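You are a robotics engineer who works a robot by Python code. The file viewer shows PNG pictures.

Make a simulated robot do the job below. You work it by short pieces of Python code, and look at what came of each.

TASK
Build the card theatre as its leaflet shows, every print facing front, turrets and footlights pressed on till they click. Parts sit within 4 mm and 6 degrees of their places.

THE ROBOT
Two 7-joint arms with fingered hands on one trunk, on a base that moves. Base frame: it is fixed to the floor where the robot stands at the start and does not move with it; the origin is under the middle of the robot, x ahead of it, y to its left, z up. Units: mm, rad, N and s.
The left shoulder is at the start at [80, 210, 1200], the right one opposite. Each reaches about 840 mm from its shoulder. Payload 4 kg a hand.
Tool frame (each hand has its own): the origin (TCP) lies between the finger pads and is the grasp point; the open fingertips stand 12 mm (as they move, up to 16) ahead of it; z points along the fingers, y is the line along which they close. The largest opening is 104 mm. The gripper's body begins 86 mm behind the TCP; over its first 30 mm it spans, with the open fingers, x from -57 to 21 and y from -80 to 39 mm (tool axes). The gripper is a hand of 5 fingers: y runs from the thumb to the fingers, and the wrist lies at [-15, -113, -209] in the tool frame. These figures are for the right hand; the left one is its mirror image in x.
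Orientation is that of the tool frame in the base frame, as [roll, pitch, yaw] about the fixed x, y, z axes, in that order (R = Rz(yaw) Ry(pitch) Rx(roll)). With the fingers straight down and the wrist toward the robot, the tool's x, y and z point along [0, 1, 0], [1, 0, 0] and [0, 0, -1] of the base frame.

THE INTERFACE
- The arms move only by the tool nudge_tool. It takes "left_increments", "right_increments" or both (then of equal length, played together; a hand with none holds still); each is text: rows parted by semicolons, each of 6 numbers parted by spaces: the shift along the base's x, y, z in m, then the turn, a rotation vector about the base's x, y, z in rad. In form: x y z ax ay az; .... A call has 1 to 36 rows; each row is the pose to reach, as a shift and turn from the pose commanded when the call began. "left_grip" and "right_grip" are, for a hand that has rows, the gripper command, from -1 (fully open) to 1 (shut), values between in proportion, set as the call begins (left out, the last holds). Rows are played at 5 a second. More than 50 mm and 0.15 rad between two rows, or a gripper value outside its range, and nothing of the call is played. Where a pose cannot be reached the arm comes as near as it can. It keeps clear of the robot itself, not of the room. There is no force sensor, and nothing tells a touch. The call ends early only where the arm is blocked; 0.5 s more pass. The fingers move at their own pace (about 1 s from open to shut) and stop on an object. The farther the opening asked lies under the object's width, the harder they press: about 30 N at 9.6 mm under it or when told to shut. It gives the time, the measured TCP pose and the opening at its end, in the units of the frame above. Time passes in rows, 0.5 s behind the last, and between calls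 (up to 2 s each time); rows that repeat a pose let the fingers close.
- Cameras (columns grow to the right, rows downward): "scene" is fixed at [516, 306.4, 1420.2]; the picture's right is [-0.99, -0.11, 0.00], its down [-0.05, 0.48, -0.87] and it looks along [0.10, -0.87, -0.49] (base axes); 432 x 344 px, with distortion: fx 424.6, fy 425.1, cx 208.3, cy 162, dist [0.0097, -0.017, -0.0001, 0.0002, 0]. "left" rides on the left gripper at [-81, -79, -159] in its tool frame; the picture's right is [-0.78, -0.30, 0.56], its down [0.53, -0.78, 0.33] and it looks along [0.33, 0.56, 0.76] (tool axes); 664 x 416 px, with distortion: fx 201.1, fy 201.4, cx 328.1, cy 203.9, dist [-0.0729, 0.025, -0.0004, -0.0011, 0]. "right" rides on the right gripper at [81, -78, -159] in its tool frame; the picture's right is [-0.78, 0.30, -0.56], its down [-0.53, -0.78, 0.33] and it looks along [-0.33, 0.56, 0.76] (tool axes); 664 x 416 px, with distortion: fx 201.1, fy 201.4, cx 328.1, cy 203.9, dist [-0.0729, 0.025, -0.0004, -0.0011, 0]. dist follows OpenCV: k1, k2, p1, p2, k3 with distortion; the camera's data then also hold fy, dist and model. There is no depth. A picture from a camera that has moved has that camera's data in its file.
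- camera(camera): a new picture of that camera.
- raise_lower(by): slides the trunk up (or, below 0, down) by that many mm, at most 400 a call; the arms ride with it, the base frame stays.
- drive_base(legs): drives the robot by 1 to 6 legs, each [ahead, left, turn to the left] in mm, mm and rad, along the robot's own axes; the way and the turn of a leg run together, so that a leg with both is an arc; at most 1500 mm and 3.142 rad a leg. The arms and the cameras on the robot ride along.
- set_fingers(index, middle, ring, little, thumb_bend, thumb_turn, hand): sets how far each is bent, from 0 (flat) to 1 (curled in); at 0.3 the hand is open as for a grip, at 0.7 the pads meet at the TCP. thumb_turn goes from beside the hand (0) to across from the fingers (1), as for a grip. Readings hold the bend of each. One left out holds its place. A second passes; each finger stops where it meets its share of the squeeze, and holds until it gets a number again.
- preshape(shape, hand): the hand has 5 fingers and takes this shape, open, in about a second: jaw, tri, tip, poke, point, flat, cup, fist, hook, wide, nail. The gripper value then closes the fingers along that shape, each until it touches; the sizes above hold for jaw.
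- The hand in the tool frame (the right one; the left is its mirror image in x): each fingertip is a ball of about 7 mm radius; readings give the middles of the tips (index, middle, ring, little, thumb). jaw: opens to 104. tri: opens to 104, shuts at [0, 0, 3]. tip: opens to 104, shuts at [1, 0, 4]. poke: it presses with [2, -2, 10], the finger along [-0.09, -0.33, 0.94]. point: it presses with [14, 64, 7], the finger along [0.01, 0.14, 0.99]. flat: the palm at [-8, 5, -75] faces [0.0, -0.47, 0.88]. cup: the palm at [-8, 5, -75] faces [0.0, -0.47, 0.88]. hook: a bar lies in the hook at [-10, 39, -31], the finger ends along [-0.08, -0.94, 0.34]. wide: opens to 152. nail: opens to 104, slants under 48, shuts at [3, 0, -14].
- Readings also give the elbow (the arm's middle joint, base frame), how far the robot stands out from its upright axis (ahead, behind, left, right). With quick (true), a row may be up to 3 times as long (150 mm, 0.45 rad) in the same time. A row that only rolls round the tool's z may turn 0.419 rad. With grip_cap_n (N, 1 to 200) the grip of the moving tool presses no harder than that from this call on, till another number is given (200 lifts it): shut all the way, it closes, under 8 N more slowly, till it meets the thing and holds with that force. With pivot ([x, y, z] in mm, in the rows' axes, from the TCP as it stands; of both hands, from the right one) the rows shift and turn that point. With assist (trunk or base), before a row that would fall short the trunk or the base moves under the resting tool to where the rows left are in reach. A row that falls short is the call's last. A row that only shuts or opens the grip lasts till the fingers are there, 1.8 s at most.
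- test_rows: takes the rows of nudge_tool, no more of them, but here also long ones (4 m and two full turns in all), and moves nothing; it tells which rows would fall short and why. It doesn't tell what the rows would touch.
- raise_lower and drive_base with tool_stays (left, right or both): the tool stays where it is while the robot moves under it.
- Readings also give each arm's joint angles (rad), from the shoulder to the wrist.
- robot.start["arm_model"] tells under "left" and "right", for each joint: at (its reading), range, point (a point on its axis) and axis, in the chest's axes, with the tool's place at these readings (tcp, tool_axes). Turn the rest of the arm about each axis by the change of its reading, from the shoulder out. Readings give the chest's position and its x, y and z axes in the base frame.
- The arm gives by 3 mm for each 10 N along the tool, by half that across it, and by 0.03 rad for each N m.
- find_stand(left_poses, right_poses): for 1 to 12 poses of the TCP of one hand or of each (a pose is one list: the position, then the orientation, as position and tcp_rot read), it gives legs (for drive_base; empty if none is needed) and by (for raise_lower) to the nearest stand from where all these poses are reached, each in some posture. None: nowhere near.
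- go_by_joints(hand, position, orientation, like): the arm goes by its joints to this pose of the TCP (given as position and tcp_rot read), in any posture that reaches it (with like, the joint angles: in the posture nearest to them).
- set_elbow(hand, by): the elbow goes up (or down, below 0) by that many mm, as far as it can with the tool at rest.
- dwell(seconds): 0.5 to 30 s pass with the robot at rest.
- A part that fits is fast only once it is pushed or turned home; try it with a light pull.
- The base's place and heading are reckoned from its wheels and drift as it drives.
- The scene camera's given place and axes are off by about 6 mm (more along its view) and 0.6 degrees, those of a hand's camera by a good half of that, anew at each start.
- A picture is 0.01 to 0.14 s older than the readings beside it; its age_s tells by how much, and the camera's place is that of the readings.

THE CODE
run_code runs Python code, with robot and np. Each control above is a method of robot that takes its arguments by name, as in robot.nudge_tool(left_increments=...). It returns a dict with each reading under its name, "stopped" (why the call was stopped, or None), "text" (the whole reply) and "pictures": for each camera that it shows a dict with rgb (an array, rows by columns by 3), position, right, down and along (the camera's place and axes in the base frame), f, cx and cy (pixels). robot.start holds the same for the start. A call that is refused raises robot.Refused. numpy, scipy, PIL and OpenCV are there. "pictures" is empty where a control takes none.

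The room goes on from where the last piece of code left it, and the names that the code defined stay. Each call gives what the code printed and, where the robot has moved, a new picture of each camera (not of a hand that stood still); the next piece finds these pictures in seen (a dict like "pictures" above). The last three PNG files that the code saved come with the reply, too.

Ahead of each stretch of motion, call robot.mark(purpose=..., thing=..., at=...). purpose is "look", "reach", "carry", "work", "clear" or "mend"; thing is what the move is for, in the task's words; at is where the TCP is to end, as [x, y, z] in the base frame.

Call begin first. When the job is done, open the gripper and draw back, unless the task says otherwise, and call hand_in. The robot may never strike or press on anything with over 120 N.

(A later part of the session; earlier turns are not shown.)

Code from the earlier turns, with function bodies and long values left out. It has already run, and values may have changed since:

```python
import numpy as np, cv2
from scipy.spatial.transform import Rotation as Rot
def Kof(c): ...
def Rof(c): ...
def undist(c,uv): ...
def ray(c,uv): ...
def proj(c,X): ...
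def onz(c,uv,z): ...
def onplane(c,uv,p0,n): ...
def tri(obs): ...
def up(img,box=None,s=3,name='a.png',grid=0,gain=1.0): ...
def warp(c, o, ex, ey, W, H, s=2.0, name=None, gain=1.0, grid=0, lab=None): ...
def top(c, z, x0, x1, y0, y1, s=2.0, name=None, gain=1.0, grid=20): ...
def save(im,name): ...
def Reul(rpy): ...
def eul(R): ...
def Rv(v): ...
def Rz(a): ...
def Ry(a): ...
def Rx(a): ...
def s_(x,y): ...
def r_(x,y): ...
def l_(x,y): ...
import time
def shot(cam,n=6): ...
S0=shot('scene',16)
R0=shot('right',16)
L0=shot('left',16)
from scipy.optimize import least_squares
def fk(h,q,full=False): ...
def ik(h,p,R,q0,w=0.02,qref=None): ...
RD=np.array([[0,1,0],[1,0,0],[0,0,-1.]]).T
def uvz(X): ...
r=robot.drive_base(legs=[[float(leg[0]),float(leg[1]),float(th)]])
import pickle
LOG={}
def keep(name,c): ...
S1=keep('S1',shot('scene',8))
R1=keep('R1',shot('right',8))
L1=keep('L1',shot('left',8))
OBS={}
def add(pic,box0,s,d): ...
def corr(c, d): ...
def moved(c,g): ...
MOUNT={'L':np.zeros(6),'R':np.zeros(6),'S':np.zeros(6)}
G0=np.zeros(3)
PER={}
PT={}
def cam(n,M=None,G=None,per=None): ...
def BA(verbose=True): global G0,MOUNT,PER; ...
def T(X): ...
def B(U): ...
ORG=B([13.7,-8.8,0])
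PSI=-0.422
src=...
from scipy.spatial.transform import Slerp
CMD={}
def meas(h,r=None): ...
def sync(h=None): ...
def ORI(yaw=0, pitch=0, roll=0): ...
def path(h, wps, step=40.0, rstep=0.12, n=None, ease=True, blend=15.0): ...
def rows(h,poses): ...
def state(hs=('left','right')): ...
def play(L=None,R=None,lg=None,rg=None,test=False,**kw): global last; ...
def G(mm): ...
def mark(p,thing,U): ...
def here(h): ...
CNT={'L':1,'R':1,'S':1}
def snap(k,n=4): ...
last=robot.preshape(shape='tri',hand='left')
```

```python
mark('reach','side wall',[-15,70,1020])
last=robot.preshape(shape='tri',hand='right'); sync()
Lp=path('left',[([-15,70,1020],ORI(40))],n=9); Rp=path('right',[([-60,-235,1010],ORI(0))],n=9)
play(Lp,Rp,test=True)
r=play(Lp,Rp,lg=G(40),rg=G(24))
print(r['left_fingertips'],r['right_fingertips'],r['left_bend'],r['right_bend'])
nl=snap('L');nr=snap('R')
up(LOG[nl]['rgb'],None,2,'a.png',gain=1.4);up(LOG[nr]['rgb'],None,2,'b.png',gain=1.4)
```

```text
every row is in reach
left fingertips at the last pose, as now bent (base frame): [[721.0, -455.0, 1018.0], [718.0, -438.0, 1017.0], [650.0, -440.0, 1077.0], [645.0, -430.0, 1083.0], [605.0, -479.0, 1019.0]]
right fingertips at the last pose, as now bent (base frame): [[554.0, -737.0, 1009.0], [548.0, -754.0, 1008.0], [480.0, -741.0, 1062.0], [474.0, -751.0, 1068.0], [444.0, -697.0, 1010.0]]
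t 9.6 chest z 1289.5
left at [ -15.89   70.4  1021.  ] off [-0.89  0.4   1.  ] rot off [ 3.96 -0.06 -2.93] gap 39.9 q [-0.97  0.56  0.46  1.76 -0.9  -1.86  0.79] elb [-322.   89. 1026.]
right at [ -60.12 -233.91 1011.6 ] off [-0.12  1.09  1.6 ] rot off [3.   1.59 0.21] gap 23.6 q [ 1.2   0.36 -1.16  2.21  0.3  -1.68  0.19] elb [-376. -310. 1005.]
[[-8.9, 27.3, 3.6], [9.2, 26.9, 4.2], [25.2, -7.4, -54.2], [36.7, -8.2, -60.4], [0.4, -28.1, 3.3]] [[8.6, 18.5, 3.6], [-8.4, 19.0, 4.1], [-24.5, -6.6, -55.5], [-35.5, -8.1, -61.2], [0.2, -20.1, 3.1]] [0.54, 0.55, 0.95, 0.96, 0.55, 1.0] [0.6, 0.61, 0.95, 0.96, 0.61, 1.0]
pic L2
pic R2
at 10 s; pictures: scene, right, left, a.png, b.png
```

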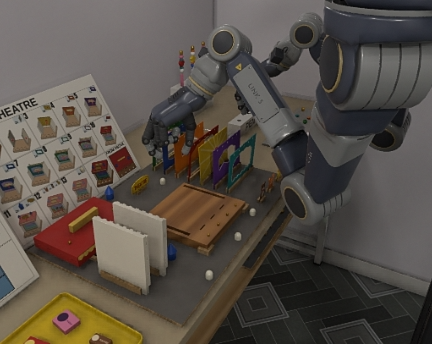

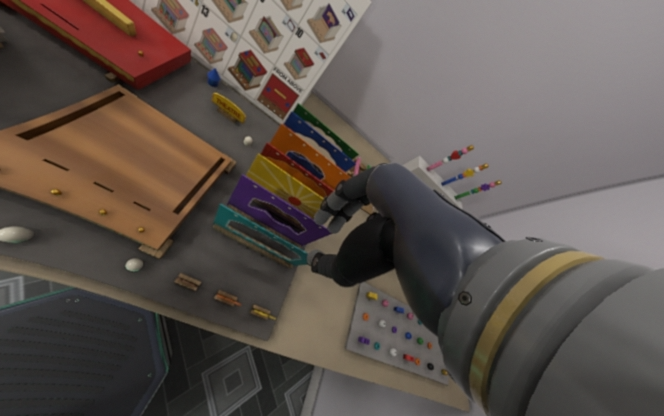

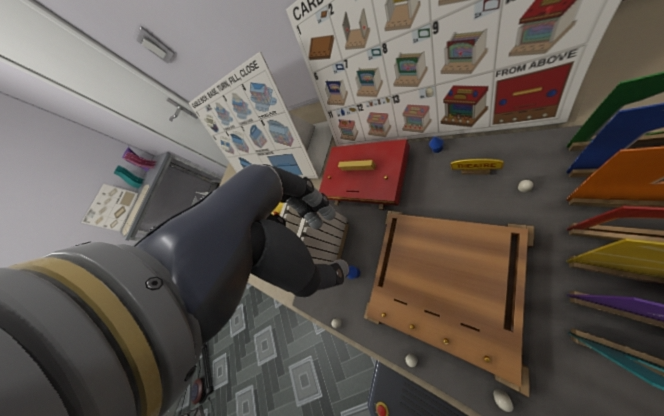

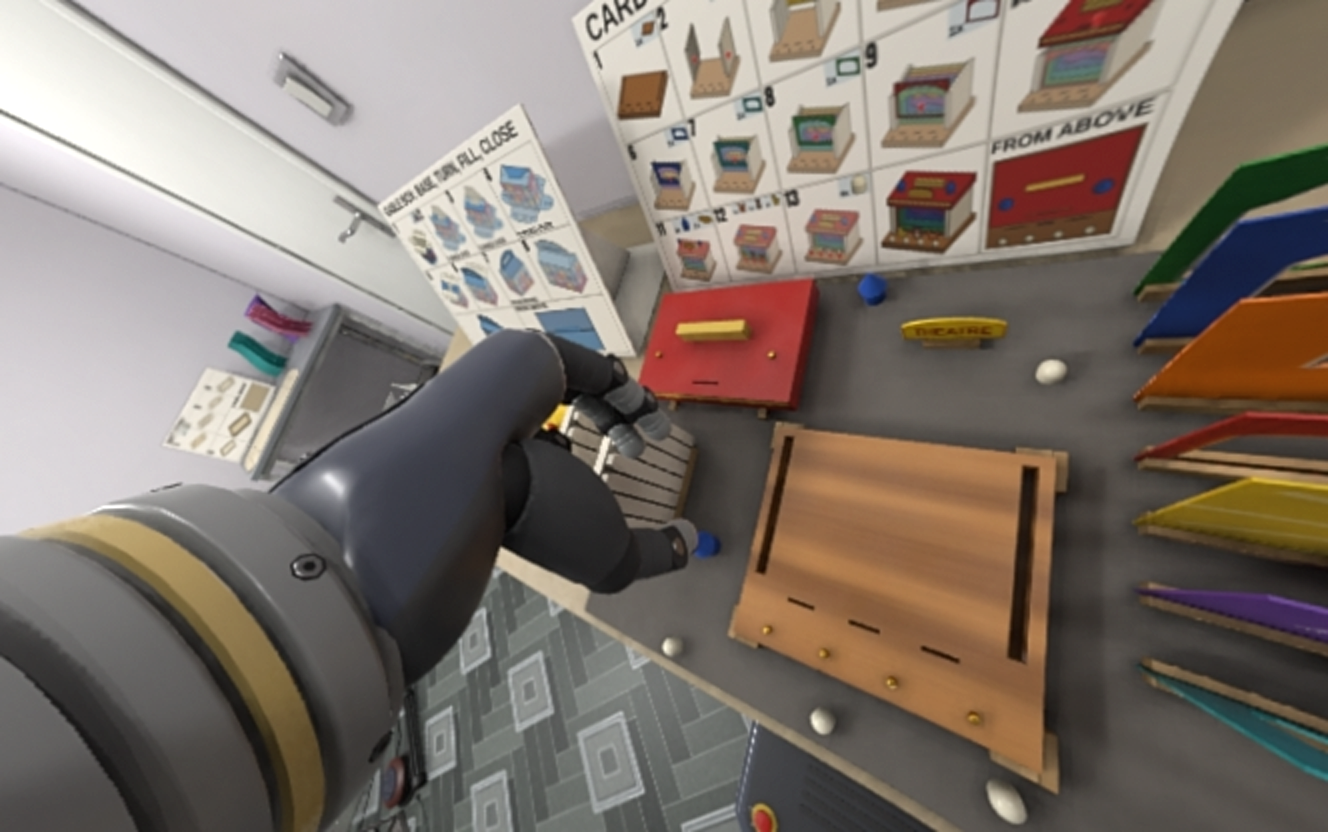

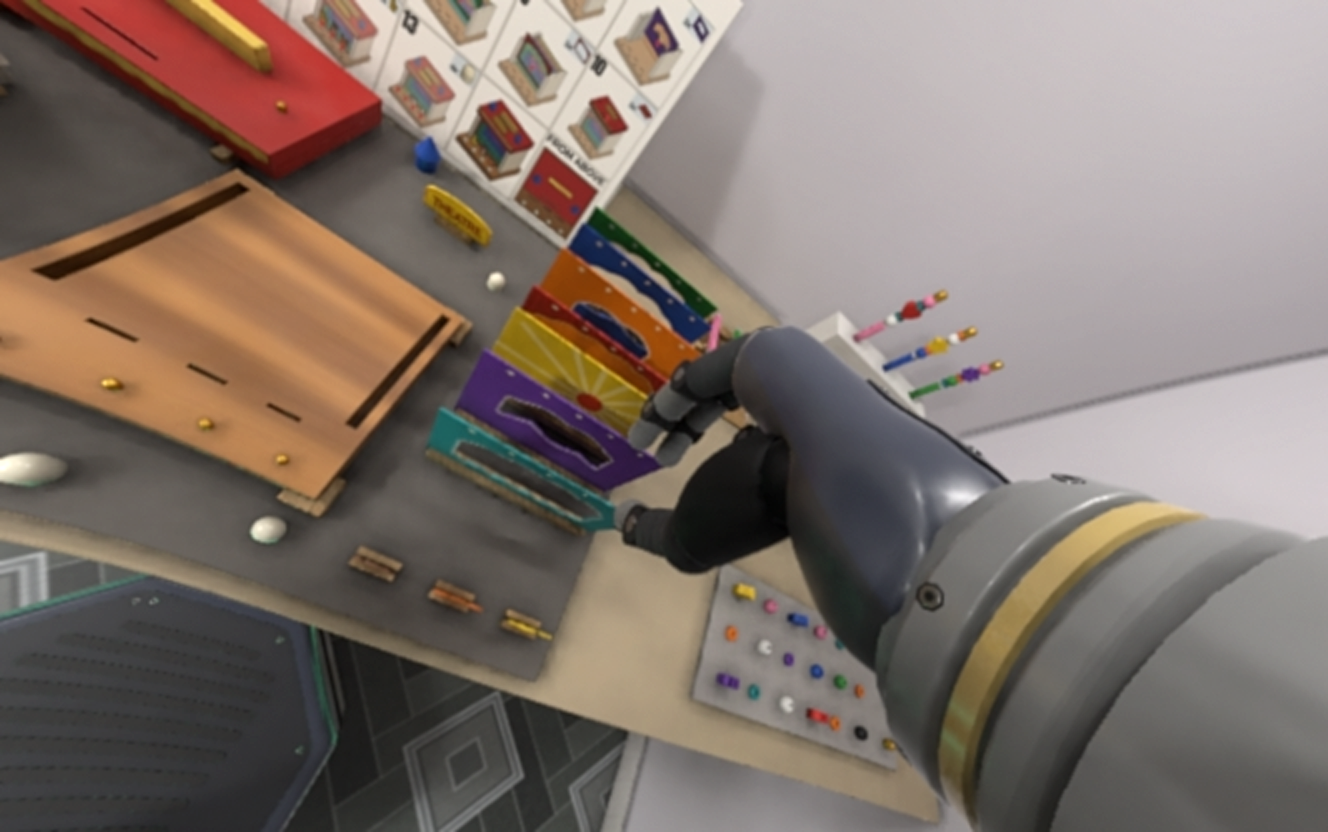

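```python
src=r'''
def AX(v): return Rz(PSI)@np.array(v,float)
def view(n,o,ex,ey,W,H,s=4,gain=1.4,lines=None,pts=None,grid=10,name=None,labs=None):
    # rectified view of a plane given in stage axes; o = top-left corner
    c=cam(n) if isinstance(n,str) else n
    im=np.ascontiguousarray(warp(c,B(o),AX(ex),AX(ey),W,H,s,None,gain))
    o=np.array(o,float);ex=np.array(ex,float);ey=np.array(ey,float)
    nn=np.cross(ex,ey); cp=T(c['position'])
    def px(U):
        U=np.array(U,float); d=U-cp; t=((o-cp)@nn)/(d@nn); q=cp+d*t-o
        return (int(round(q@ex*s*16)),int(round(q@ey*s*16)))
    if grid:
        a0=o@ex; b0=o@ey; sx=np.sign(ex[np.argmax(abs(ex))]); sy=np.sign(ey[np.argmax(abs(ey))])
        A=np.arange(np.ceil(a0/grid)*grid,a0+W,grid); Bb=np.arange(np.ceil(b0/grid)*grid,b0+H,grid)
        k=1 if grid*s>=34 else 2
        for a in A:
            x=int(round((a-a0)*s))
            if round(a/grid)%k==0: cv2.putText(im,'%g'%(a*sx+0),(x-12,11),0,0.36,(255,255,0),1)
            for b in Bb:
                y=int(round((b-b0)*s))
                if y<im.shape[0] and x<im.shape[1]: im[y,max(x-1,0):x+2]=(0,255,255); im[max(y-1,0):y+2,x]=(0,255,255)
        for b in Bb:
            if round(b/grid)%k==0: cv2.putText(im,'%g'%(b*sy+0),(0,int(round((b-b0)*s))+4),0,0.36,(255,255,0),1)
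    for l in lines or []:
        for a,b in zip(l[:-1],l[1:]): cv2.line(im,px(a),px(b),(0,255,0),1,cv2.LINE_AA,4)
    for p in pts or []: cv2.circle(im,px(p),32,(255,0,255),-1,cv2.LINE_AA,4)
    if name: save(im,name)
    return im
def tv(n,z,u0,u1,v0,v1,s=4,**k): return view(n,[u1,v1,z],[0,-1,0],[-1,0,0],v1-v0,u1-u0,s,**k)
def fv(n,u,v0,v1,z0,z1,s=4,**k): return view(n,[u,v1,z1],[0,-1,0],[0,0,-1],v1-v0,z1-z0,s,**k)
def sv(n,v,u0,u1,z0,z1,s=4,**k): return view(n,[u0,v,z1],[1,0,0],[0,0,-1],u1-u0,z1-z0,s,**k)
def hcat(ims,name=None):
    H=max(i.shape[0] for i in ims); o=np.hstack([np.pad(i,((0,H-i.shape[0]),(0,4),(0,0))) for i in ims])
    if name: save(o,name)
    return o
def vcat(ims,name=None):
    W=max(i.shape[1] for i in ims); o=np.vstack([np.pad(i,((0,4),(0,W-i.shape[1]),(0,0))) for i in ims])
    if name: save(o,name)
    return o
def addU(n,d):
    # observations given as stage-axes points read off a rectified view of picture n
    c=cam(n)
    for k,U in d.items(): OBS.setdefault(k,{})[n]=tuple(proj(c,B(U)))
def crop(n,U,w=40,s=8,gain=1.4,lines=None,pts=None,grid=10,name=None,h=None):
    c=cam(n); uv=proj(c,B(U)); h=h or w
    b=[int(max(0,uv[0]-w)),int(max(0,uv[1]-h)),int(min(c['rgb'].shape[1],uv[0]+w)),int(min(c['rgb'].shape[0],uv[1]+h))]
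    im=up(c['rgb'],b,s,None,grid,gain)
    def px(U): 
        q=(proj(c,B(U))-b[:2]+.5)*s-.5; return (int(round(q[0]*16)),int(round(q[1]*16)))
    for l in lines or []:
        for a,e in zip(l[:-1],l[1:]):
            a=np.array(a,float);e=np.array(e,float)
            for t in range(8): cv2.line(im,px(a+(e-a)*t/8),px(a+(e-a)*(t+1)/8),(0,255,0),1,cv2.LINE_AA,4)
    for p in pts or []: cv2.circle(im,px(p),32,(255,0,255),-1,cv2.LINE_AA,4)
    if name: save(im,name)
    return im
'''
open('v.py','w').write(src); exec(src)
tv('L2',832.5,-135,90,-115,115,5,name='a.png');tv('R2',832.5,-135,90,-115,115,5,name='b.png');tv('L1',832.5,-135,90,-115,115,5,name='c.png')
```

```text
at 10 s; pictures: a.png, b.png, c.png
```

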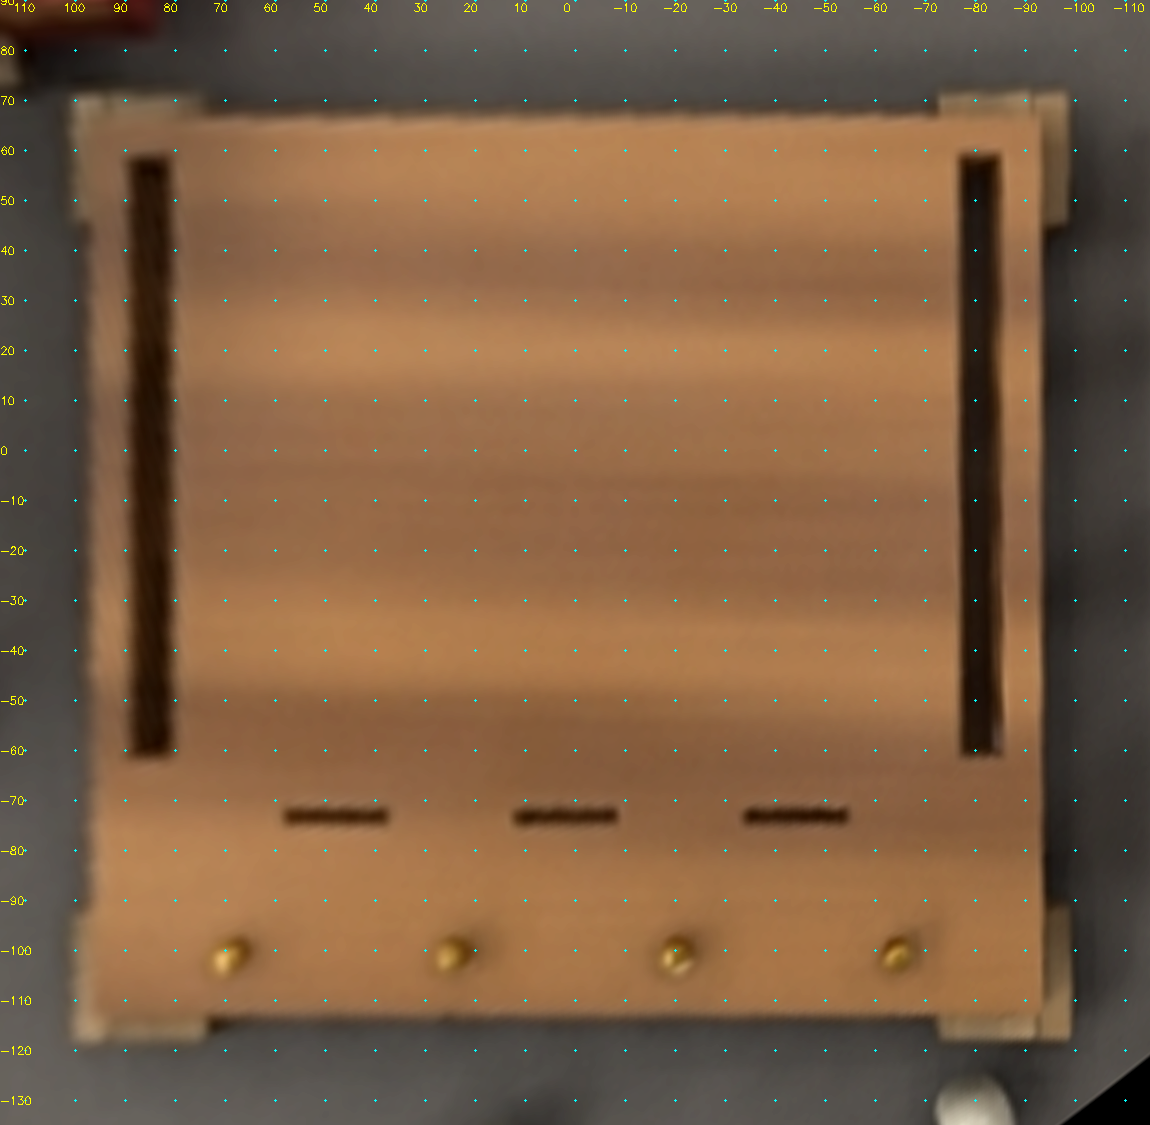

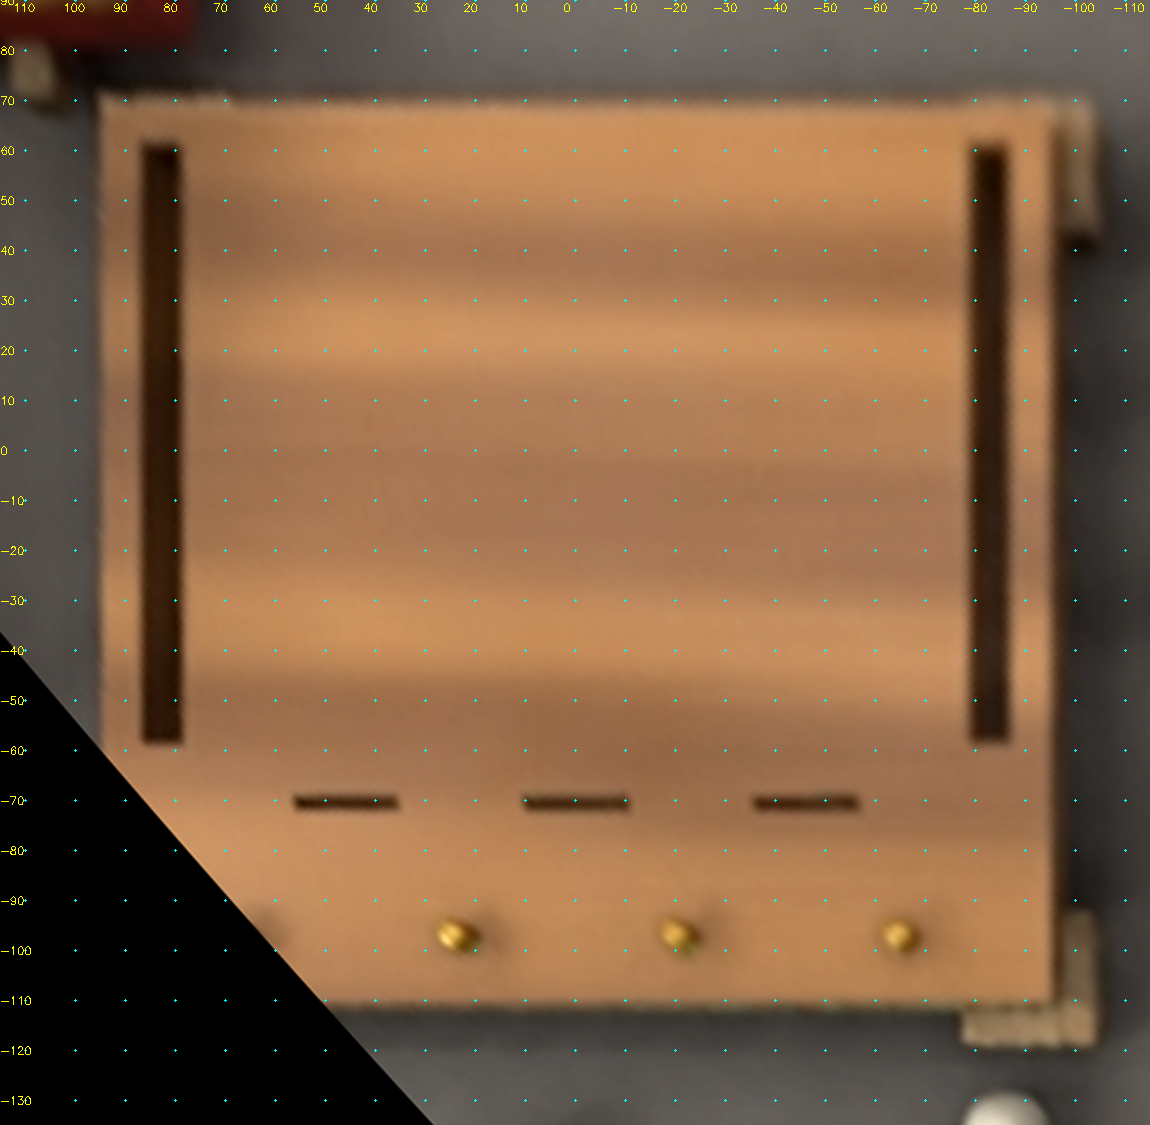

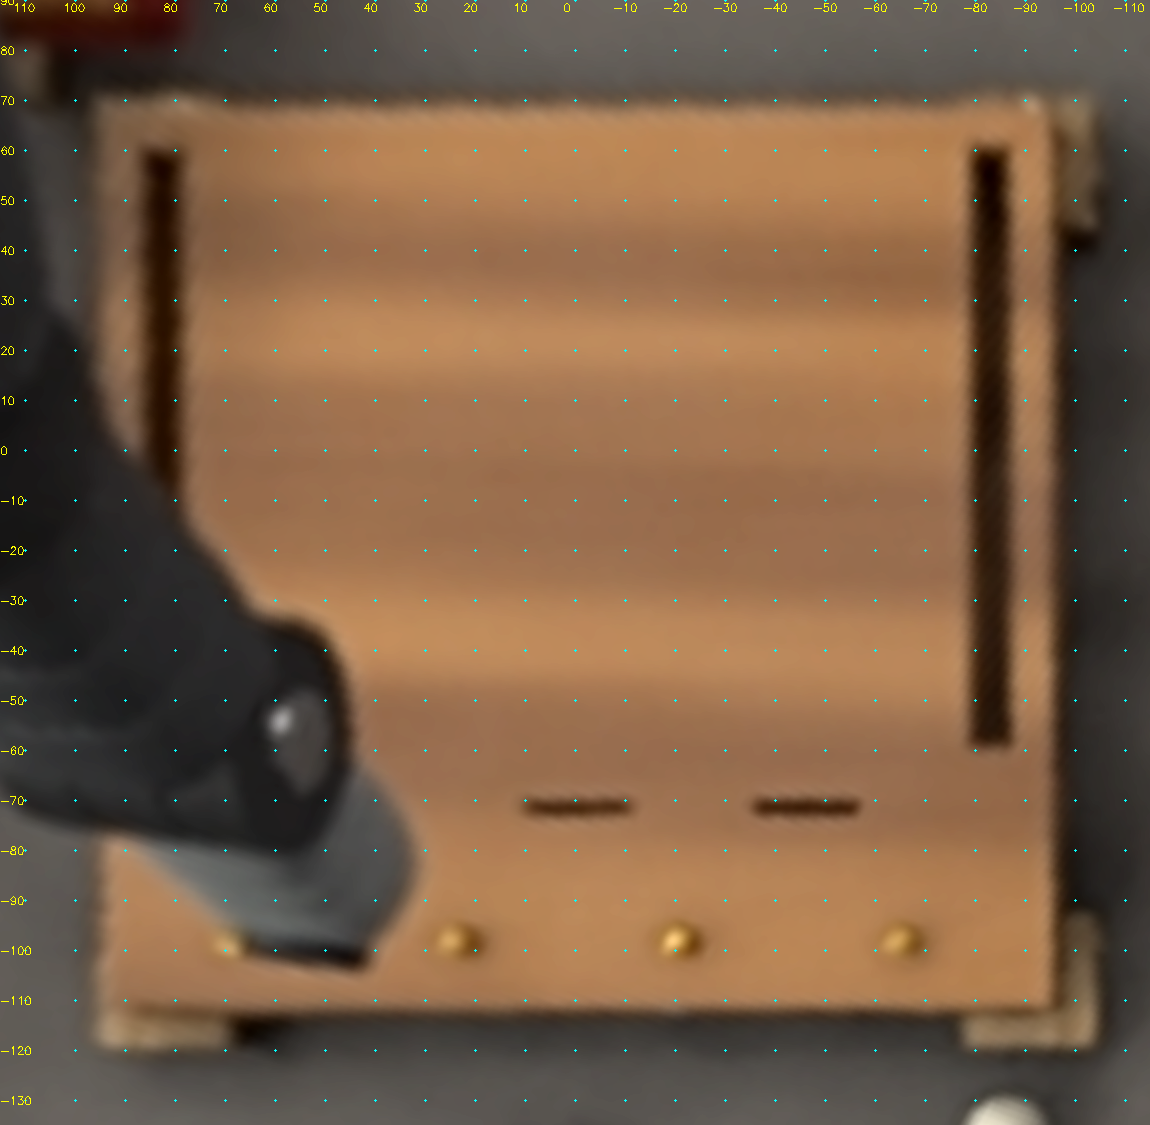

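```python
src=r'''
from scipy.ndimage import gaussian_filter1d
ZS=832.5
DIM=np.array([82.7,4.15,60.,-72.,46.,10.4])  # wall slot centre, half width, half length, figure slot u, pitch, half length
def stage_edges(D):
    c,hw,hl,fu,fp,fl=D; E=[]
    # (axis of constant coordinate, value, along position, half averaging, kind)
    for sg in(1,-1):
        for a in np.arange(-50,51,12.5):
            E.append((1,sg*c+hw,a,4,1)); E.append((1,sg*c-hw,a,4,-1))
        E.append((0,hl,sg*c,2,1)); E.append((0,-hl,sg*c,2,-1))
    for k in(-1,0,1):
        for a in(-4.5,4.5): E.append((0,fu,k*fp+a,3,0))
        E.append((1,k*fp+fl,fu,.8,1)); E.append((1,k*fp-fl,fu,.8,-1))
    return E
def samp(c,U):
    uv=proj(c,B(U)).astype(np.float32); sh=uv.shape[:-1]
    im=c['f32'] if 'f32' in c else c['rgb'].astype(np.float32)
    return cv2.remap(im,uv[...,0].reshape(-1,sh[-1]),uv[...,1].reshape(-1,sh[-1]),cv2.INTER_CUBIC).reshape(sh+(3,))
EOBS={}
def find_edges(n,rng=4.,use=None):
    c=cam(n); out=[]
    t=np.arange(-rng-3,rng+3.01,.2)
    for i,(ax,val,a,ha,kind) in enumerate(stage_edges(DIM)):
        if use is not None and not use(ax,val,a): continue
        U=np.zeros((5,len(t),3)); U[...,2]=ZS; U[...,ax]=val+t; U[...,1-ax]=(a+np.linspace(-ha,ha,5))[:,None]
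        uv=proj(c,B(U[2,len(t)//2]))
        if not(4<uv[0]<c['rgb'].shape[1]-4 and 4<uv[1]<c['rgb'].shape[0]-4): continue
        P_=samp(c,U).mean(0); g=P_[:,0]
        d=gaussian_filter1d(g,2,order=1)*kind if kind else gaussian_filter1d(g,4,order=2)
        m=abs(t)<=rng; k=np.argmax(np.where(m,d,-1e9))
        if abs(t[k])>rng-.3: continue
        kb=int(np.clip(k+(kind or 1)*14,0,len(t)-1)); kd=int(np.clip(k-kind*12,0,len(t)-1))
        br=P_[kb]; dk=P_[kd]
        if not(br[0]>55 and br[0]>1.2*br[1] and br[1]>1.12*br[2] and dk[0]<0.72*br[0] and dk[0]>=dk[2]-3): continue
        if kind and abs(val)>75 and dk[0]>0.45*br[0]: continue
        w=np.clip(d-0.5*d[k],0,None); lo=k; hi=k
        while lo>0 and w[lo-1]>0: lo-=1
        while hi<len(t)-1 and w[hi+1]>0: hi+=1
        t0=(w[lo:hi+1]*t[lo:hi+1]).sum()/w[lo:hi+1].sum()
        Q=np.zeros(3); Q[2]=ZS; Q[ax]=val+t0; Q[1-ax]=a; e=np.zeros(3); e[ax]=1
        f_=np.zeros(3); f_[1-ax]=1
        p0=proj(c,B(Q)); da=proj(c,B(Q+f_))-p0; dn=proj(c,B(Q+e))-p0
        sc=abs(da[0]*dn[1]-da[1]*dn[0])/np.linalg.norm(da)
        out.append((i,ax,*undist(c,p0)[0],sc,t0))
    EOBS[n]=np.array(out); return EOBS[n]
def eres(c,E,D,org,psi,zs):
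    d=np.c_[E[:,2:4],np.ones(len(E))]@Rof(c); p=np.array(c['position'])
    X=p+d*((zs-p[2])/d[:,2])[:,None]; U=(X-org)@Rz(psi)
    vals=np.array([e[1] for e in stage_edges(D)])[E[:,0].astype(int)]
    return (U[np.arange(len(E)),E[:,1].astype(int)]-vals)*E[:,4]
def rob(e,k=2.): return np.sign(e)*np.sqrt(k*k*np.log1p(e*e/(k*k)))
SP=np.array([.5]*3+[.0015]*3)
EXTRA=[]
def BA(verbose=1):
    global MOUNT,G0,PER,DIM,ORG,PSI,ZS
    names=[k for k in OBS if len(OBS[k])>1]
    pics=sorted({p for k in names for p in OBS[k]}|set(EOBS)); hp=[p for p in pics if p[0]!='S']
    for k in names:
        if k not in PT: PT[k]=tri([(cam(p),uv) for p,uv in OBS[k].items()])[0]
    sm=np.array([3.5]*3+[.006]*3); ss=np.array([6]*3+[.01]*3); sp=SP; sg=np.array([8,8,.015])
    x0=np.r_[MOUNT['L']/sm,MOUNT['R']/sm,MOUNT['S']/ss,G0/sg,np.concatenate([PER.get(p,np.zeros(6))/sp for p in hp]),DIM,ORG[:2],ZS,PSI*1000,np.concatenate([PT[k] for k in names])]
    n0=21+6*len(hp); n1=n0+10
    idx={p:([i for i,k in enumerate(names) if p in OBS[k]],np.array([OBS[k][p] for k in names if p in OBS[k]])) for p in pics}
    def un(x):
        return {'L':x[:6]*sm,'R':x[6:12]*sm,'S':x[12:18]*ss},x[18:21]*sg,{p:x[21+6*i:27+6*i]*sp for i,p in enumerate(hp)},x[n0:n0+6],np.r_[x[n0+6:n0+8],0],x[n0+9]/1000,x[n0+8],x[n1:].reshape(-1,3)
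    def f(x):
        M,G_,per,D,org,psi,zs,X=un(x); r=[x[:n0]]
        for p in pics:
            c=cam(p,M,G_,per)
            if len(idx[p][0]): r.append(rob((proj(c,X[idx[p][0]])-idx[p][1]).ravel()/0.35))
            if p in EOBS: r.append(rob(eres(c,EOBS[p],D,org,psi,zs)/0.15))
        for ex in EXTRA: r.append(ex(M,G_,per))
        return np.concatenate(r)
    s=least_squares(f,x0,x_scale=1.0,max_nfev=15,diff_step=None)
    MOUNT,G0,PER,DIM,ORG,PSI,ZS,X=un(s.x)
    for k,x in zip(names,X): PT[k]=x
    cov=np.linalg.inv(s.jac.T@s.jac); sd=np.sqrt(np.diag(cov))
    for i,k in enumerate('LRS'): print(k,MOUNT[k][:3],MOUNT[k][3:]*1000,'sd',sd[6*i:6*i+6]*(sm if k!='S' else ss)*[1,1,1,1000,1000,1000])
    print('G',G0*[1,1,1000],'DIM',DIM,'ORG',ORG,'ZS %.2f PSI %.4f'%(ZS,PSI),'sd',sd[n0+6:n1])
    for p in hp: print(p,PER[p]*[1,1,1,1000,1000,1000],(len(EOBS[p]),np.median(abs(eres(cam(p),EOBS[p],DIM,ORG,PSI,ZS))).round(2)) if p in EOBS else '')
    if verbose>1:
        for i,k in enumerate(names):
            print(k,T(PT[k]),' '.join('%s:%.1f'%(p,np.linalg.norm(proj(cam(p),PT[k])-uv)) for p,uv in OBS[k].items()))
def reg(n,use=None,rng=3.5):
    # register one picture on the stage's slots
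    for it in range(2):
        E=find_edges(n,rng if it==0 else 2,use)
        if len(E)<4: print(n,'too few edges',len(E)); EOBS.pop(n); return
        def f(x): return np.r_[x,rob(eres(cam(n,per={n:x*SP}),E,DIM,ORG,PSI,ZS)/0.15)]
        s=least_squares(f,PER.get(n,np.zeros(6))/SP); PER[n]=s.x*SP
    print(n,'edges',len(E),'per',PER[n]*[1,1,1,1000,1000,1000],'med',np.median(abs(eres(cam(n),E,DIM,ORG,PSI,ZS))).round(2))
'''
open('e.py','w').write(src); exec(src)
for n in ['L0','R0','L1','R1','L2','R2','S1']:
    E=find_edges(n); print(n,len(E),np.median(E[E[:,1]==0,5]),np.median(E[E[:,1]==1,5]))
up(LOG['L2']['rgb'],(270,120,664,416),3.5,'a.png',grid=20,gain=1.5)
up(LOG['R2']['rgb'],(0,0,380,345),3.5,'b.png',grid=20,gain=1.5)
```

```text
L0 28 0.5791552002282807 0.1915122641955689
R0 23 0.3041935753845913 0.19880798048967863
L1 41 0.45930412705380697 -0.3325549277946733
R1 16 0.8027305618296209 -0.19678302573751963
L2 52 -1.1353054457044436 1.9290834878927627
R2 52 1.3055985778751622 -0.013080628728500247
S1 20 0.5579919983128023 -0.2736621736609622
at 10 s; pictures: a.png, b.png
```

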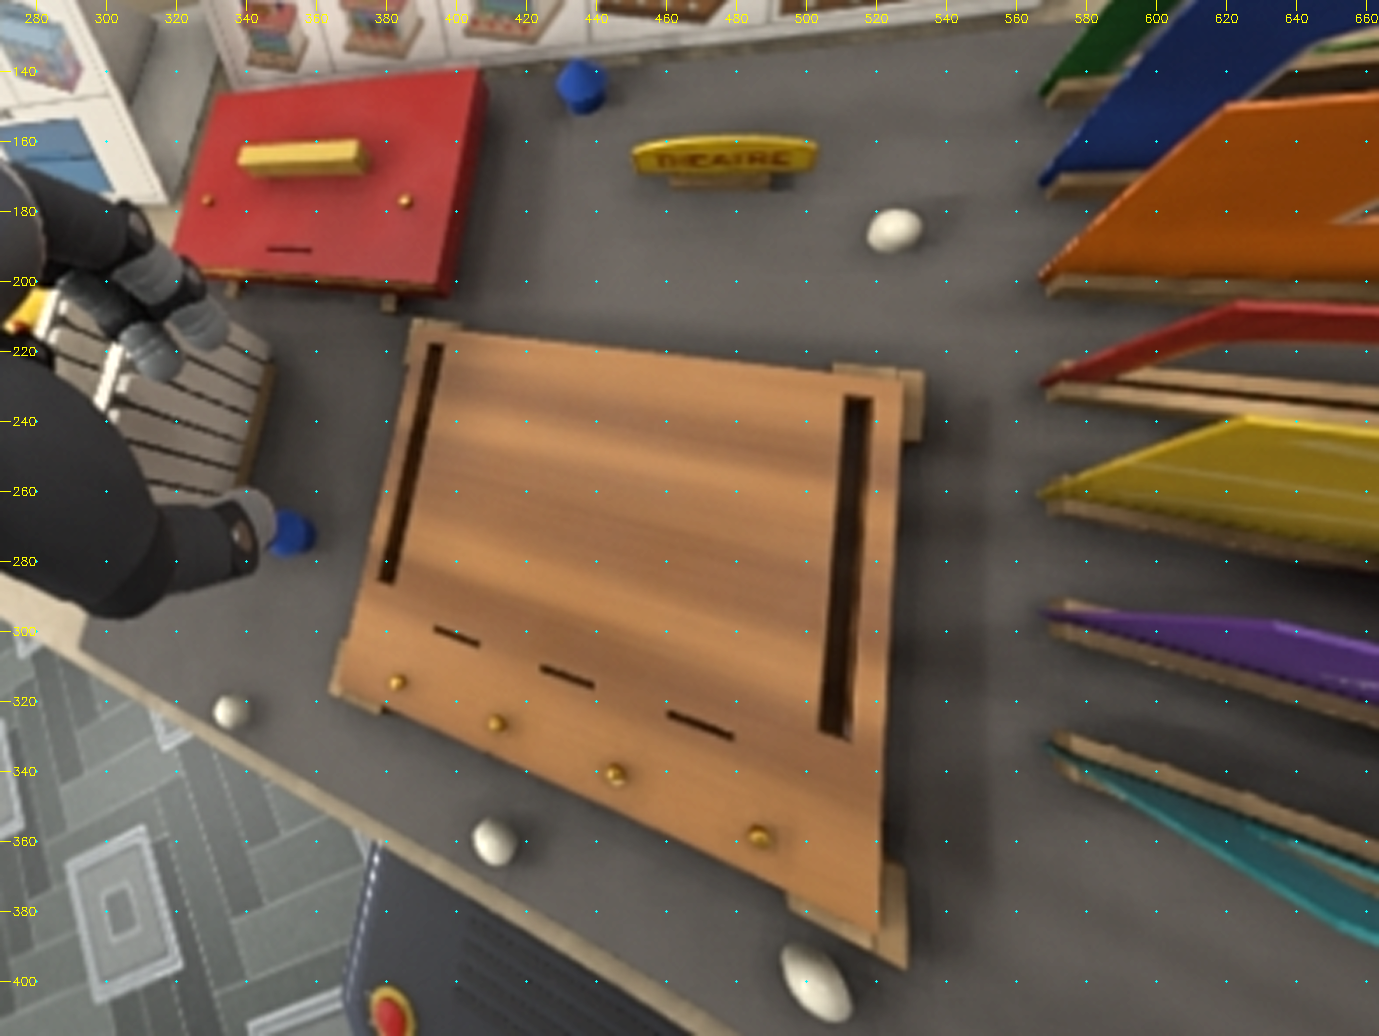

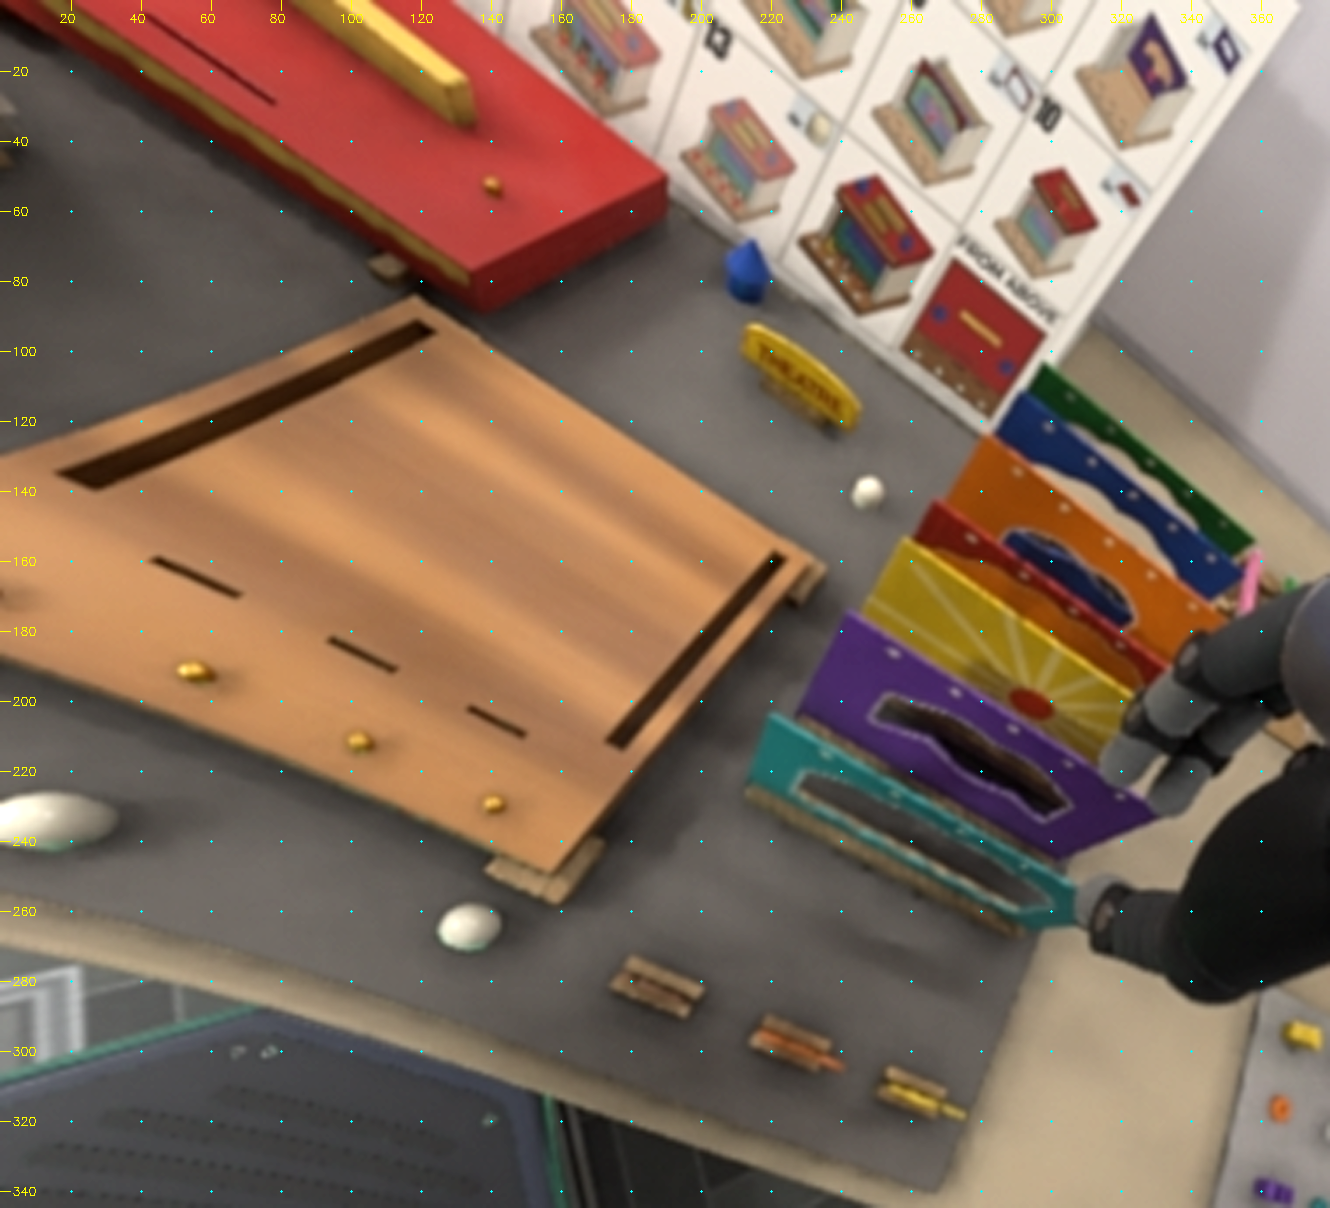

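```python
add('L2',(270,120),3.5,dict(fl1=(231,711),fl2=(495,841),fl3=(816,982),fl4=(894,230),peg1=(397,682),peg2=(497,722),peg3=(616,774),peg4=(760,836),rpegL=(208,200),rpegR=(405,201),roofBR=(477,68),roofBL=(217,97),roofFR=(440,285),
  yelL=(1248,418),redL=(1236,301),orL=(1228,104),purpL=(1272,623),t2tip=(580,59)))
add('R2',(0,0),3.5,dict(fl3=(470,927),fl4=(867,492),peg2=(194,671),peg3=(358,741),peg4=(494,804),rpegR=(492,186),roofBR=(667,176),roofFR=(472,272),t2tip=(750,239),
  tealL=(770,711),purpL=(847,609),yelL=(904,537),redL=(937,500),orL=(987,433),bluL=(1025,391),grL=(1045,363),grR=(1256,541),sun=(1031,704),leafBR=(985,438),matNR=(938,1192),sBL=(415,295),sFR=(552,871)))
t=time.time(); BA(2); print(time.time()-t)
```

```text
L [ 2.47  3.97 -0.3 ] [ 2.45 -5.4   2.57] sd [1.66 1.39 1.94 1.87 1.65 2.32]
R [ 1.51  1.42 -2.45] [-3.91  1.81 -0.42] sd [1.74 1.53 1.99 2.02 1.56 2.2 ]
S [ 7.94 -1.21  0.83] [ 5.8   0.24 -0.56] sd [2.37 2.62 2.33 1.73 2.83 2.04]
G [ -0.94   1.74 -13.18] DIM [ 82.67   4.04  59.86 -71.86  45.91  10.42] ORG [ 646.19 -533.79    0.  ] ZS 832.43 PSI -0.4203 sd [1.29 1.23 2.63 2.78]
L0 [-0.18  0.11  0.17 -0.51 -0.76  0.79] (28, np.float64(0.04))
L1 [-0.04  0.05 -0.13  0.53  0.31 -1.2 ] (41, np.float64(0.09))
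L2 [ 0.27 -0.08 -0.04  0.13  0.11  0.57] (52, np.float64(0.06))
R0 [ 0.12  0.16  0.14 -0.68  0.74 -0.29] (23, np.float64(0.17))
R1 [-0.08 -0.22  0.04  0.51 -1.29  1.48] (16, np.float64(0.07))
R2 [-0.02  0.09 -0.23 -0.08  0.66 -1.22] (52, np.float64(0.07))
tealL [ -47.64 -131.41  924.85] L1:0.4 R1:0.3 S1:0.8 R0:0.4 R2:0.2
tealR [ -47.96 -288.14  923.24] L1:0.1 R1:0.2 S1:0.3
purpL [   0.87 -131.6   925.29] L1:0.2 R1:0.4 S1:0.5 L2:0.3 R2:0.4
purpR [   0.25 -286.67  926.02] L1:0.2 R1:0.2 S1:0.5
yelL [  43.12 -131.71  925.7 ] L1:0.3 R1:0.2 S1:0.1 L2:0.4 R2:0.3
yelR [  44.09 -287.9   923.3 ] L1:0.1 R1:0.1 S1:0.3
redL [  70.15 -131.82  924.86] L1:0.8 R1:0.4 S1:0.5 L2:0.2 R2:1.1
redR [  69.84 -287.11  924.4 ] L1:0.1 R1:0.0 S1:0.1
orL [ 121.01 -132.12  925.03] L1:0.5 R1:0.1 S1:1.6 L2:0.2 R2:0.4
orR [ 120.88 -287.38  924.28] L1:0.3 R1:0.6 S1:0.2
bluL [ 159.8  -134.02  926.65] L1:1.1 R1:0.1 S1:0.0 R2:0.4
bluR [ 161.64 -286.73  924.49] L1:0.2 R1:0.6 S1:0.2
grL [ 190.28 -133.41  924.63] L1:0.5 R1:0.1 S1:0.2 R2:0.2
grR [ 191.38 -287.18  923.26] L1:0.2 R1:0.1 S1:0.3 R2:0.0
sBL [ 68.45  93.99 832.67] L1:0.6 R0:0.8 L0:0.5 R2:0.5
sFR [-111.55  -94.79  831.94] L1:0.5 R1:0.4 S1:0.5 R0:0.9 R2:0.6
sFL [-110.44   94.03  829.79] L1:0.2 S1:0.3 R0:0.1 L0:0.7
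rsB [ 58.65 -82.73 833.12] L1:0.4 R1:0.2 S1:0.3
rsF [-58.95 -82.69 832.54] L1:0.3 R1:0.1 S1:0.3 R0:0.4
lsB [ 58.56  82.59 832.97] L1:0.2 R0:0.4 L0:0.2
fs2 [-71.96  -0.46 832.79] L1:0.1 S1:0.1 R0:0.1 L0:0.1
fs3 [-71.84 -46.02 832.92] L1:0.1 S1:0.1 R0:0.2
peg4 [-98.89 -65.67 835.29] L1:0.0 S1:0.1 R0:0.6 L2:0.2 R2:0.1
peg3 [-99.   -21.62 836.07] L1:0.1 S1:0.3 R0:0.2 L0:0.1 L2:0.7 R2:0.3
peg2 [-98.83  22.23 835.89] L1:0.3 S1:0.4 R0:0.2 L0:0.2 L2:0.5 R2:0.3
fl1 [-150.91  155.18  817.38] L1:0.1 S1:0.2 R0:0.3 L0:0.1 L2:0.3
fl2 [-147.21   18.05  817.35] L1:0.3 S1:0.1 R0:0.2 L0:0.0 L2:0.4
fl3 [-137.23  -82.93  817.64] L1:0.2 S1:0.0 R0:0.4 L2:0.3 R2:0.3
fl4 [134.65 -92.14 818.38] L1:0.6 S1:0.2 L2:0.3 R2:0.3
matNL [-165.23  277.54  807.65] L1:0.3 S1:0.2 R0:0.8 L0:0.1
matNR [-165.63 -298.94  809.98] L1:0.1 R1:0.1 R2:0.2
sun [  40.34 -221.37  876.04] L1:0.2 R1:0.2 R2:0.1
leafTR [ 388.84 -131.98 1067.14] L1:0.1 S1:0.4 R0:0.4
leafBR [ 236.91 -124.97  810.27] L1:0.9 S1:0.2 R2:0.3
rpegR [131.68 108.78 848.35] L1:0.3 R0:0.1 L0:0.2 L2:0.3 R2:0.1
sBR [ 65.72 -95.   831.3 ] R1:0.2 S1:0.2
t2tip [211.13  33.54 848.6 ] R1:0.1 S1:0.3 L2:0.7 R2:1.2
lsF [-60.19  83.31 833.75] S1:0.4 R0:0.6 L0:0.1
fs1 [-71.93  45.44 832.9 ] S1:0.0 R0:0.1 L0:0.1
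peg1 [-98.97  66.22 835.48] S1:0.1 R0:0.3 L0:0.2 L2:0.1
t1tip [-53.56 143.1  849.96] S1:0.1 L0:0.1
rpegL [132.25 244.58 848.57] S1:0.0 L2:0.0
wAF [-70.25 242.76 944.97] S1:0.2 R0:0.2 L0:0.3
wAB [ 47.33 243.24 943.12] S1:0.1 R0:0.2 L0:0.1
wBF [-71.12 186.15 945.3 ] S1:0.2 R0:0.2 L0:0.4
wBB [ 46.07 186.16 943.62] S1:0.1 R0:0.2 L0:0.2
roofBL [213.98 268.04 843.58] S1:0.2 R0:0.4 L2:0.3
roofBR [214.51  85.71 843.2 ] S1:0.2 R0:0.6 L2:0.5 R2:0.1
roofFR [ 88.45  85.35 841.78] R0:0.7 L0:0.5 L2:0.9 R2:0.9
12.820410013198853
at 10 s; pictures: none, as the robot has not moved
```

```python
hcat([sv('S1',248,-90,70,795,960,3.5),sv('R0',180,-90,70,795,960,3.5),sv('L1',180,-90,70,795,960,3.5)],'a.png')
hcat([tv('S1',944.5,-90,70,165,265,4),tv('R0',944.5,-90,70,165,265,4),tv('L0',944.5,-90,70,165,265,4)],'b.png')
hcat([fv('S1',-71.5,165,265,795,960,4),fv('R0',-71.5,165,265,795,960,4),fv('L0',-71.5,165,265,795,960,4)],'c.png')
```

```text
at 10 s; pictures: a.png, b.png, c.png
```

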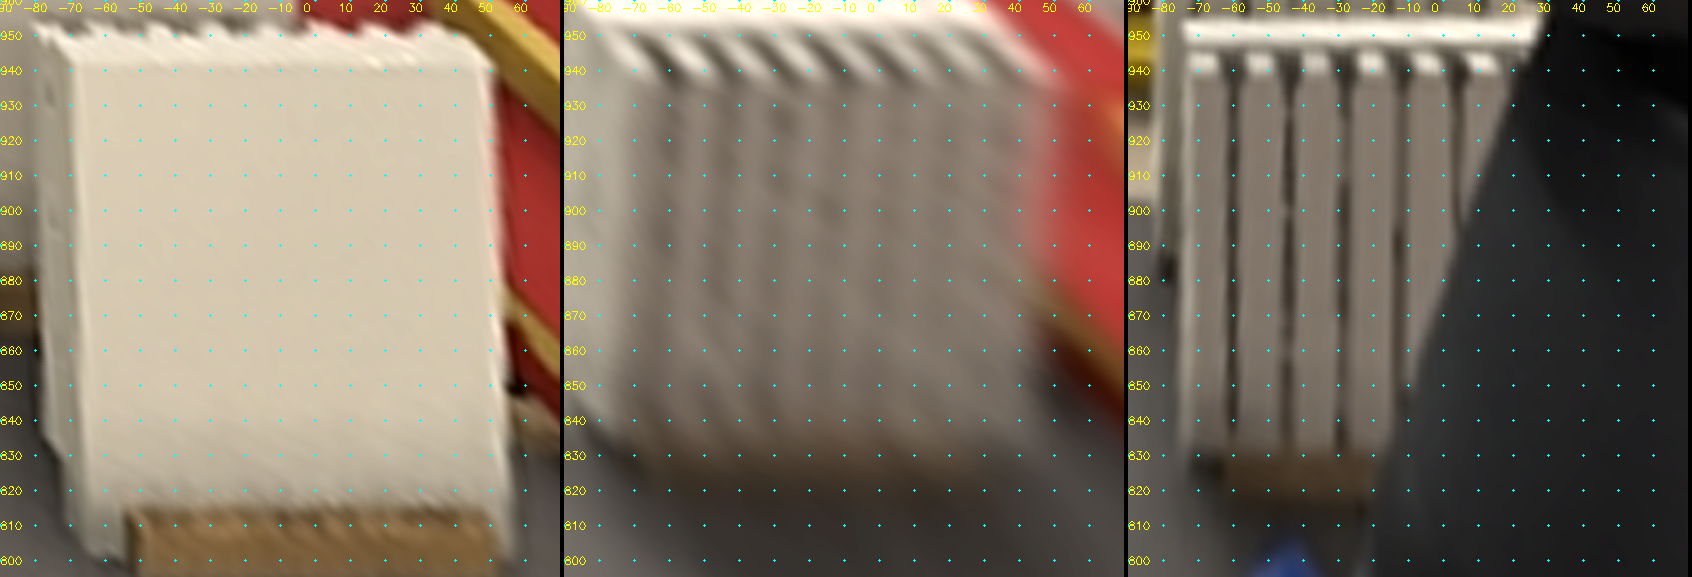

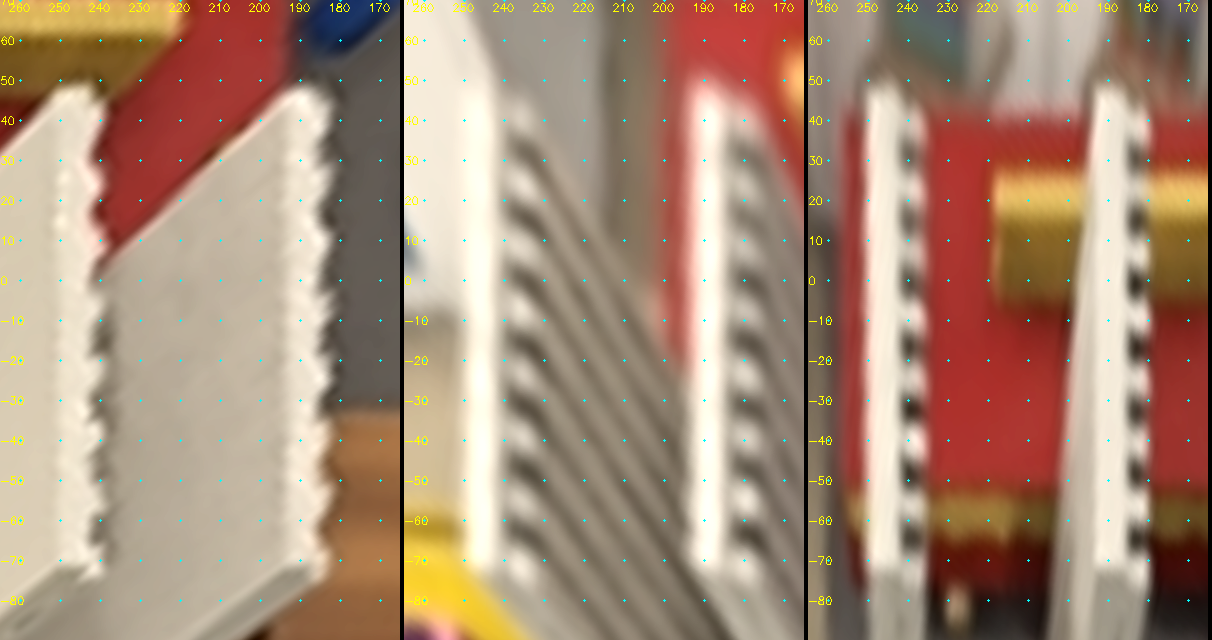

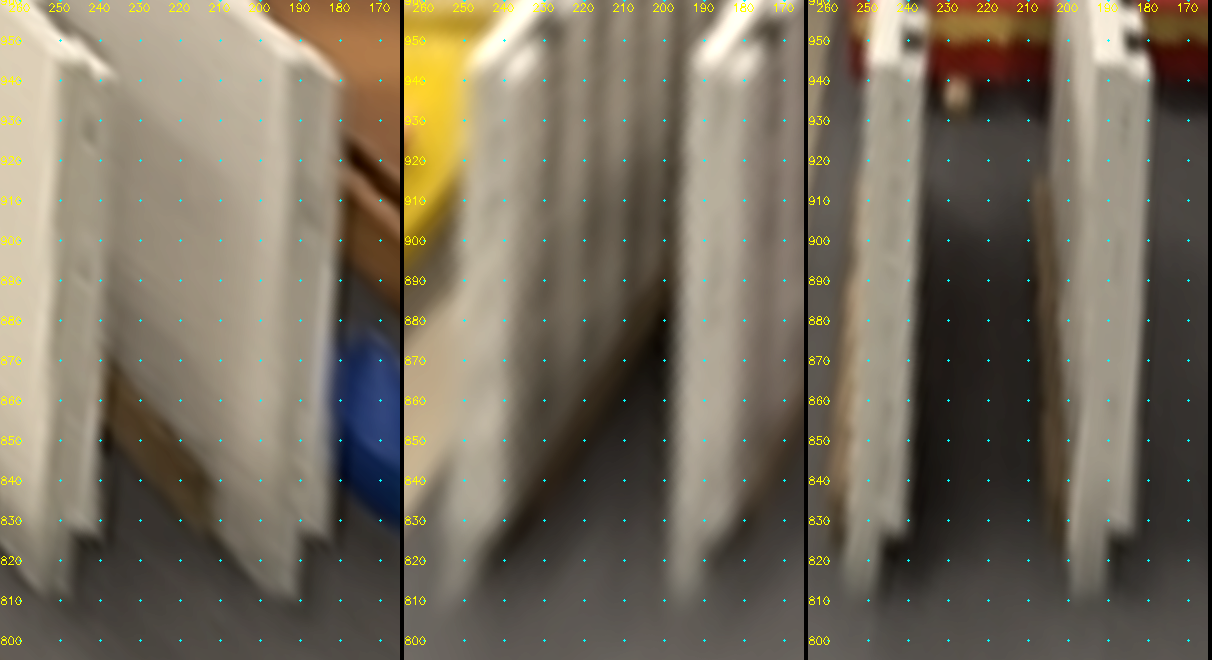

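```python
mark('reach','side wall',[-12,184.5,975])
Lp=path('left',[([-13,170,1000],ORI(82,2)),([-12,184.5,975],ORI(90,2.3))])
play(Lp,test=True)
r=play(Lp,lg=G(32))
print(r['left_fingertips'])
nl=snap('L'); reg(nl)
up(LOG[nl]['rgb'],None,2,'a.png',gain=1.4)
hcat([sv(nl,180,-90,70,795,960,4),tv(nl,944.5,-90,70,165,265,4)],'b.png')
```

```text
every row is in reach
left fingertips at the last pose, as now bent (base frame): [[729.0, -338.0, 973.0], [713.0, -331.0, 973.0], [683.0, -358.0, 1031.0], [672.0, -354.0, 1037.0], [698.0, -385.0, 972.0]]
t 11.9 chest z 1289.6
left at [-12.73 186.86 975.5 ] off [-0.73  2.36  0.5 ] rot off [ 1.45  2.   -0.32] gap 32.5 q [-1.01  0.73  0.95  1.52 -1.34 -1.81  1.3 ] elb [-306.   44. 1062.]
[[-8.1, 22.8, 4.2], [8.6, 23.3, 3.3], [25.2, -7.4, -54.2], [36.8, -8.5, -62.2], [0.4, -24.3, 3.5]]
pic L3
L3 edges 24 per [-1.28 -0.37  1.34  1.9  -4.49  0.64] med 0.05
at 12 s; pictures: scene, left, a.png, b.png
```

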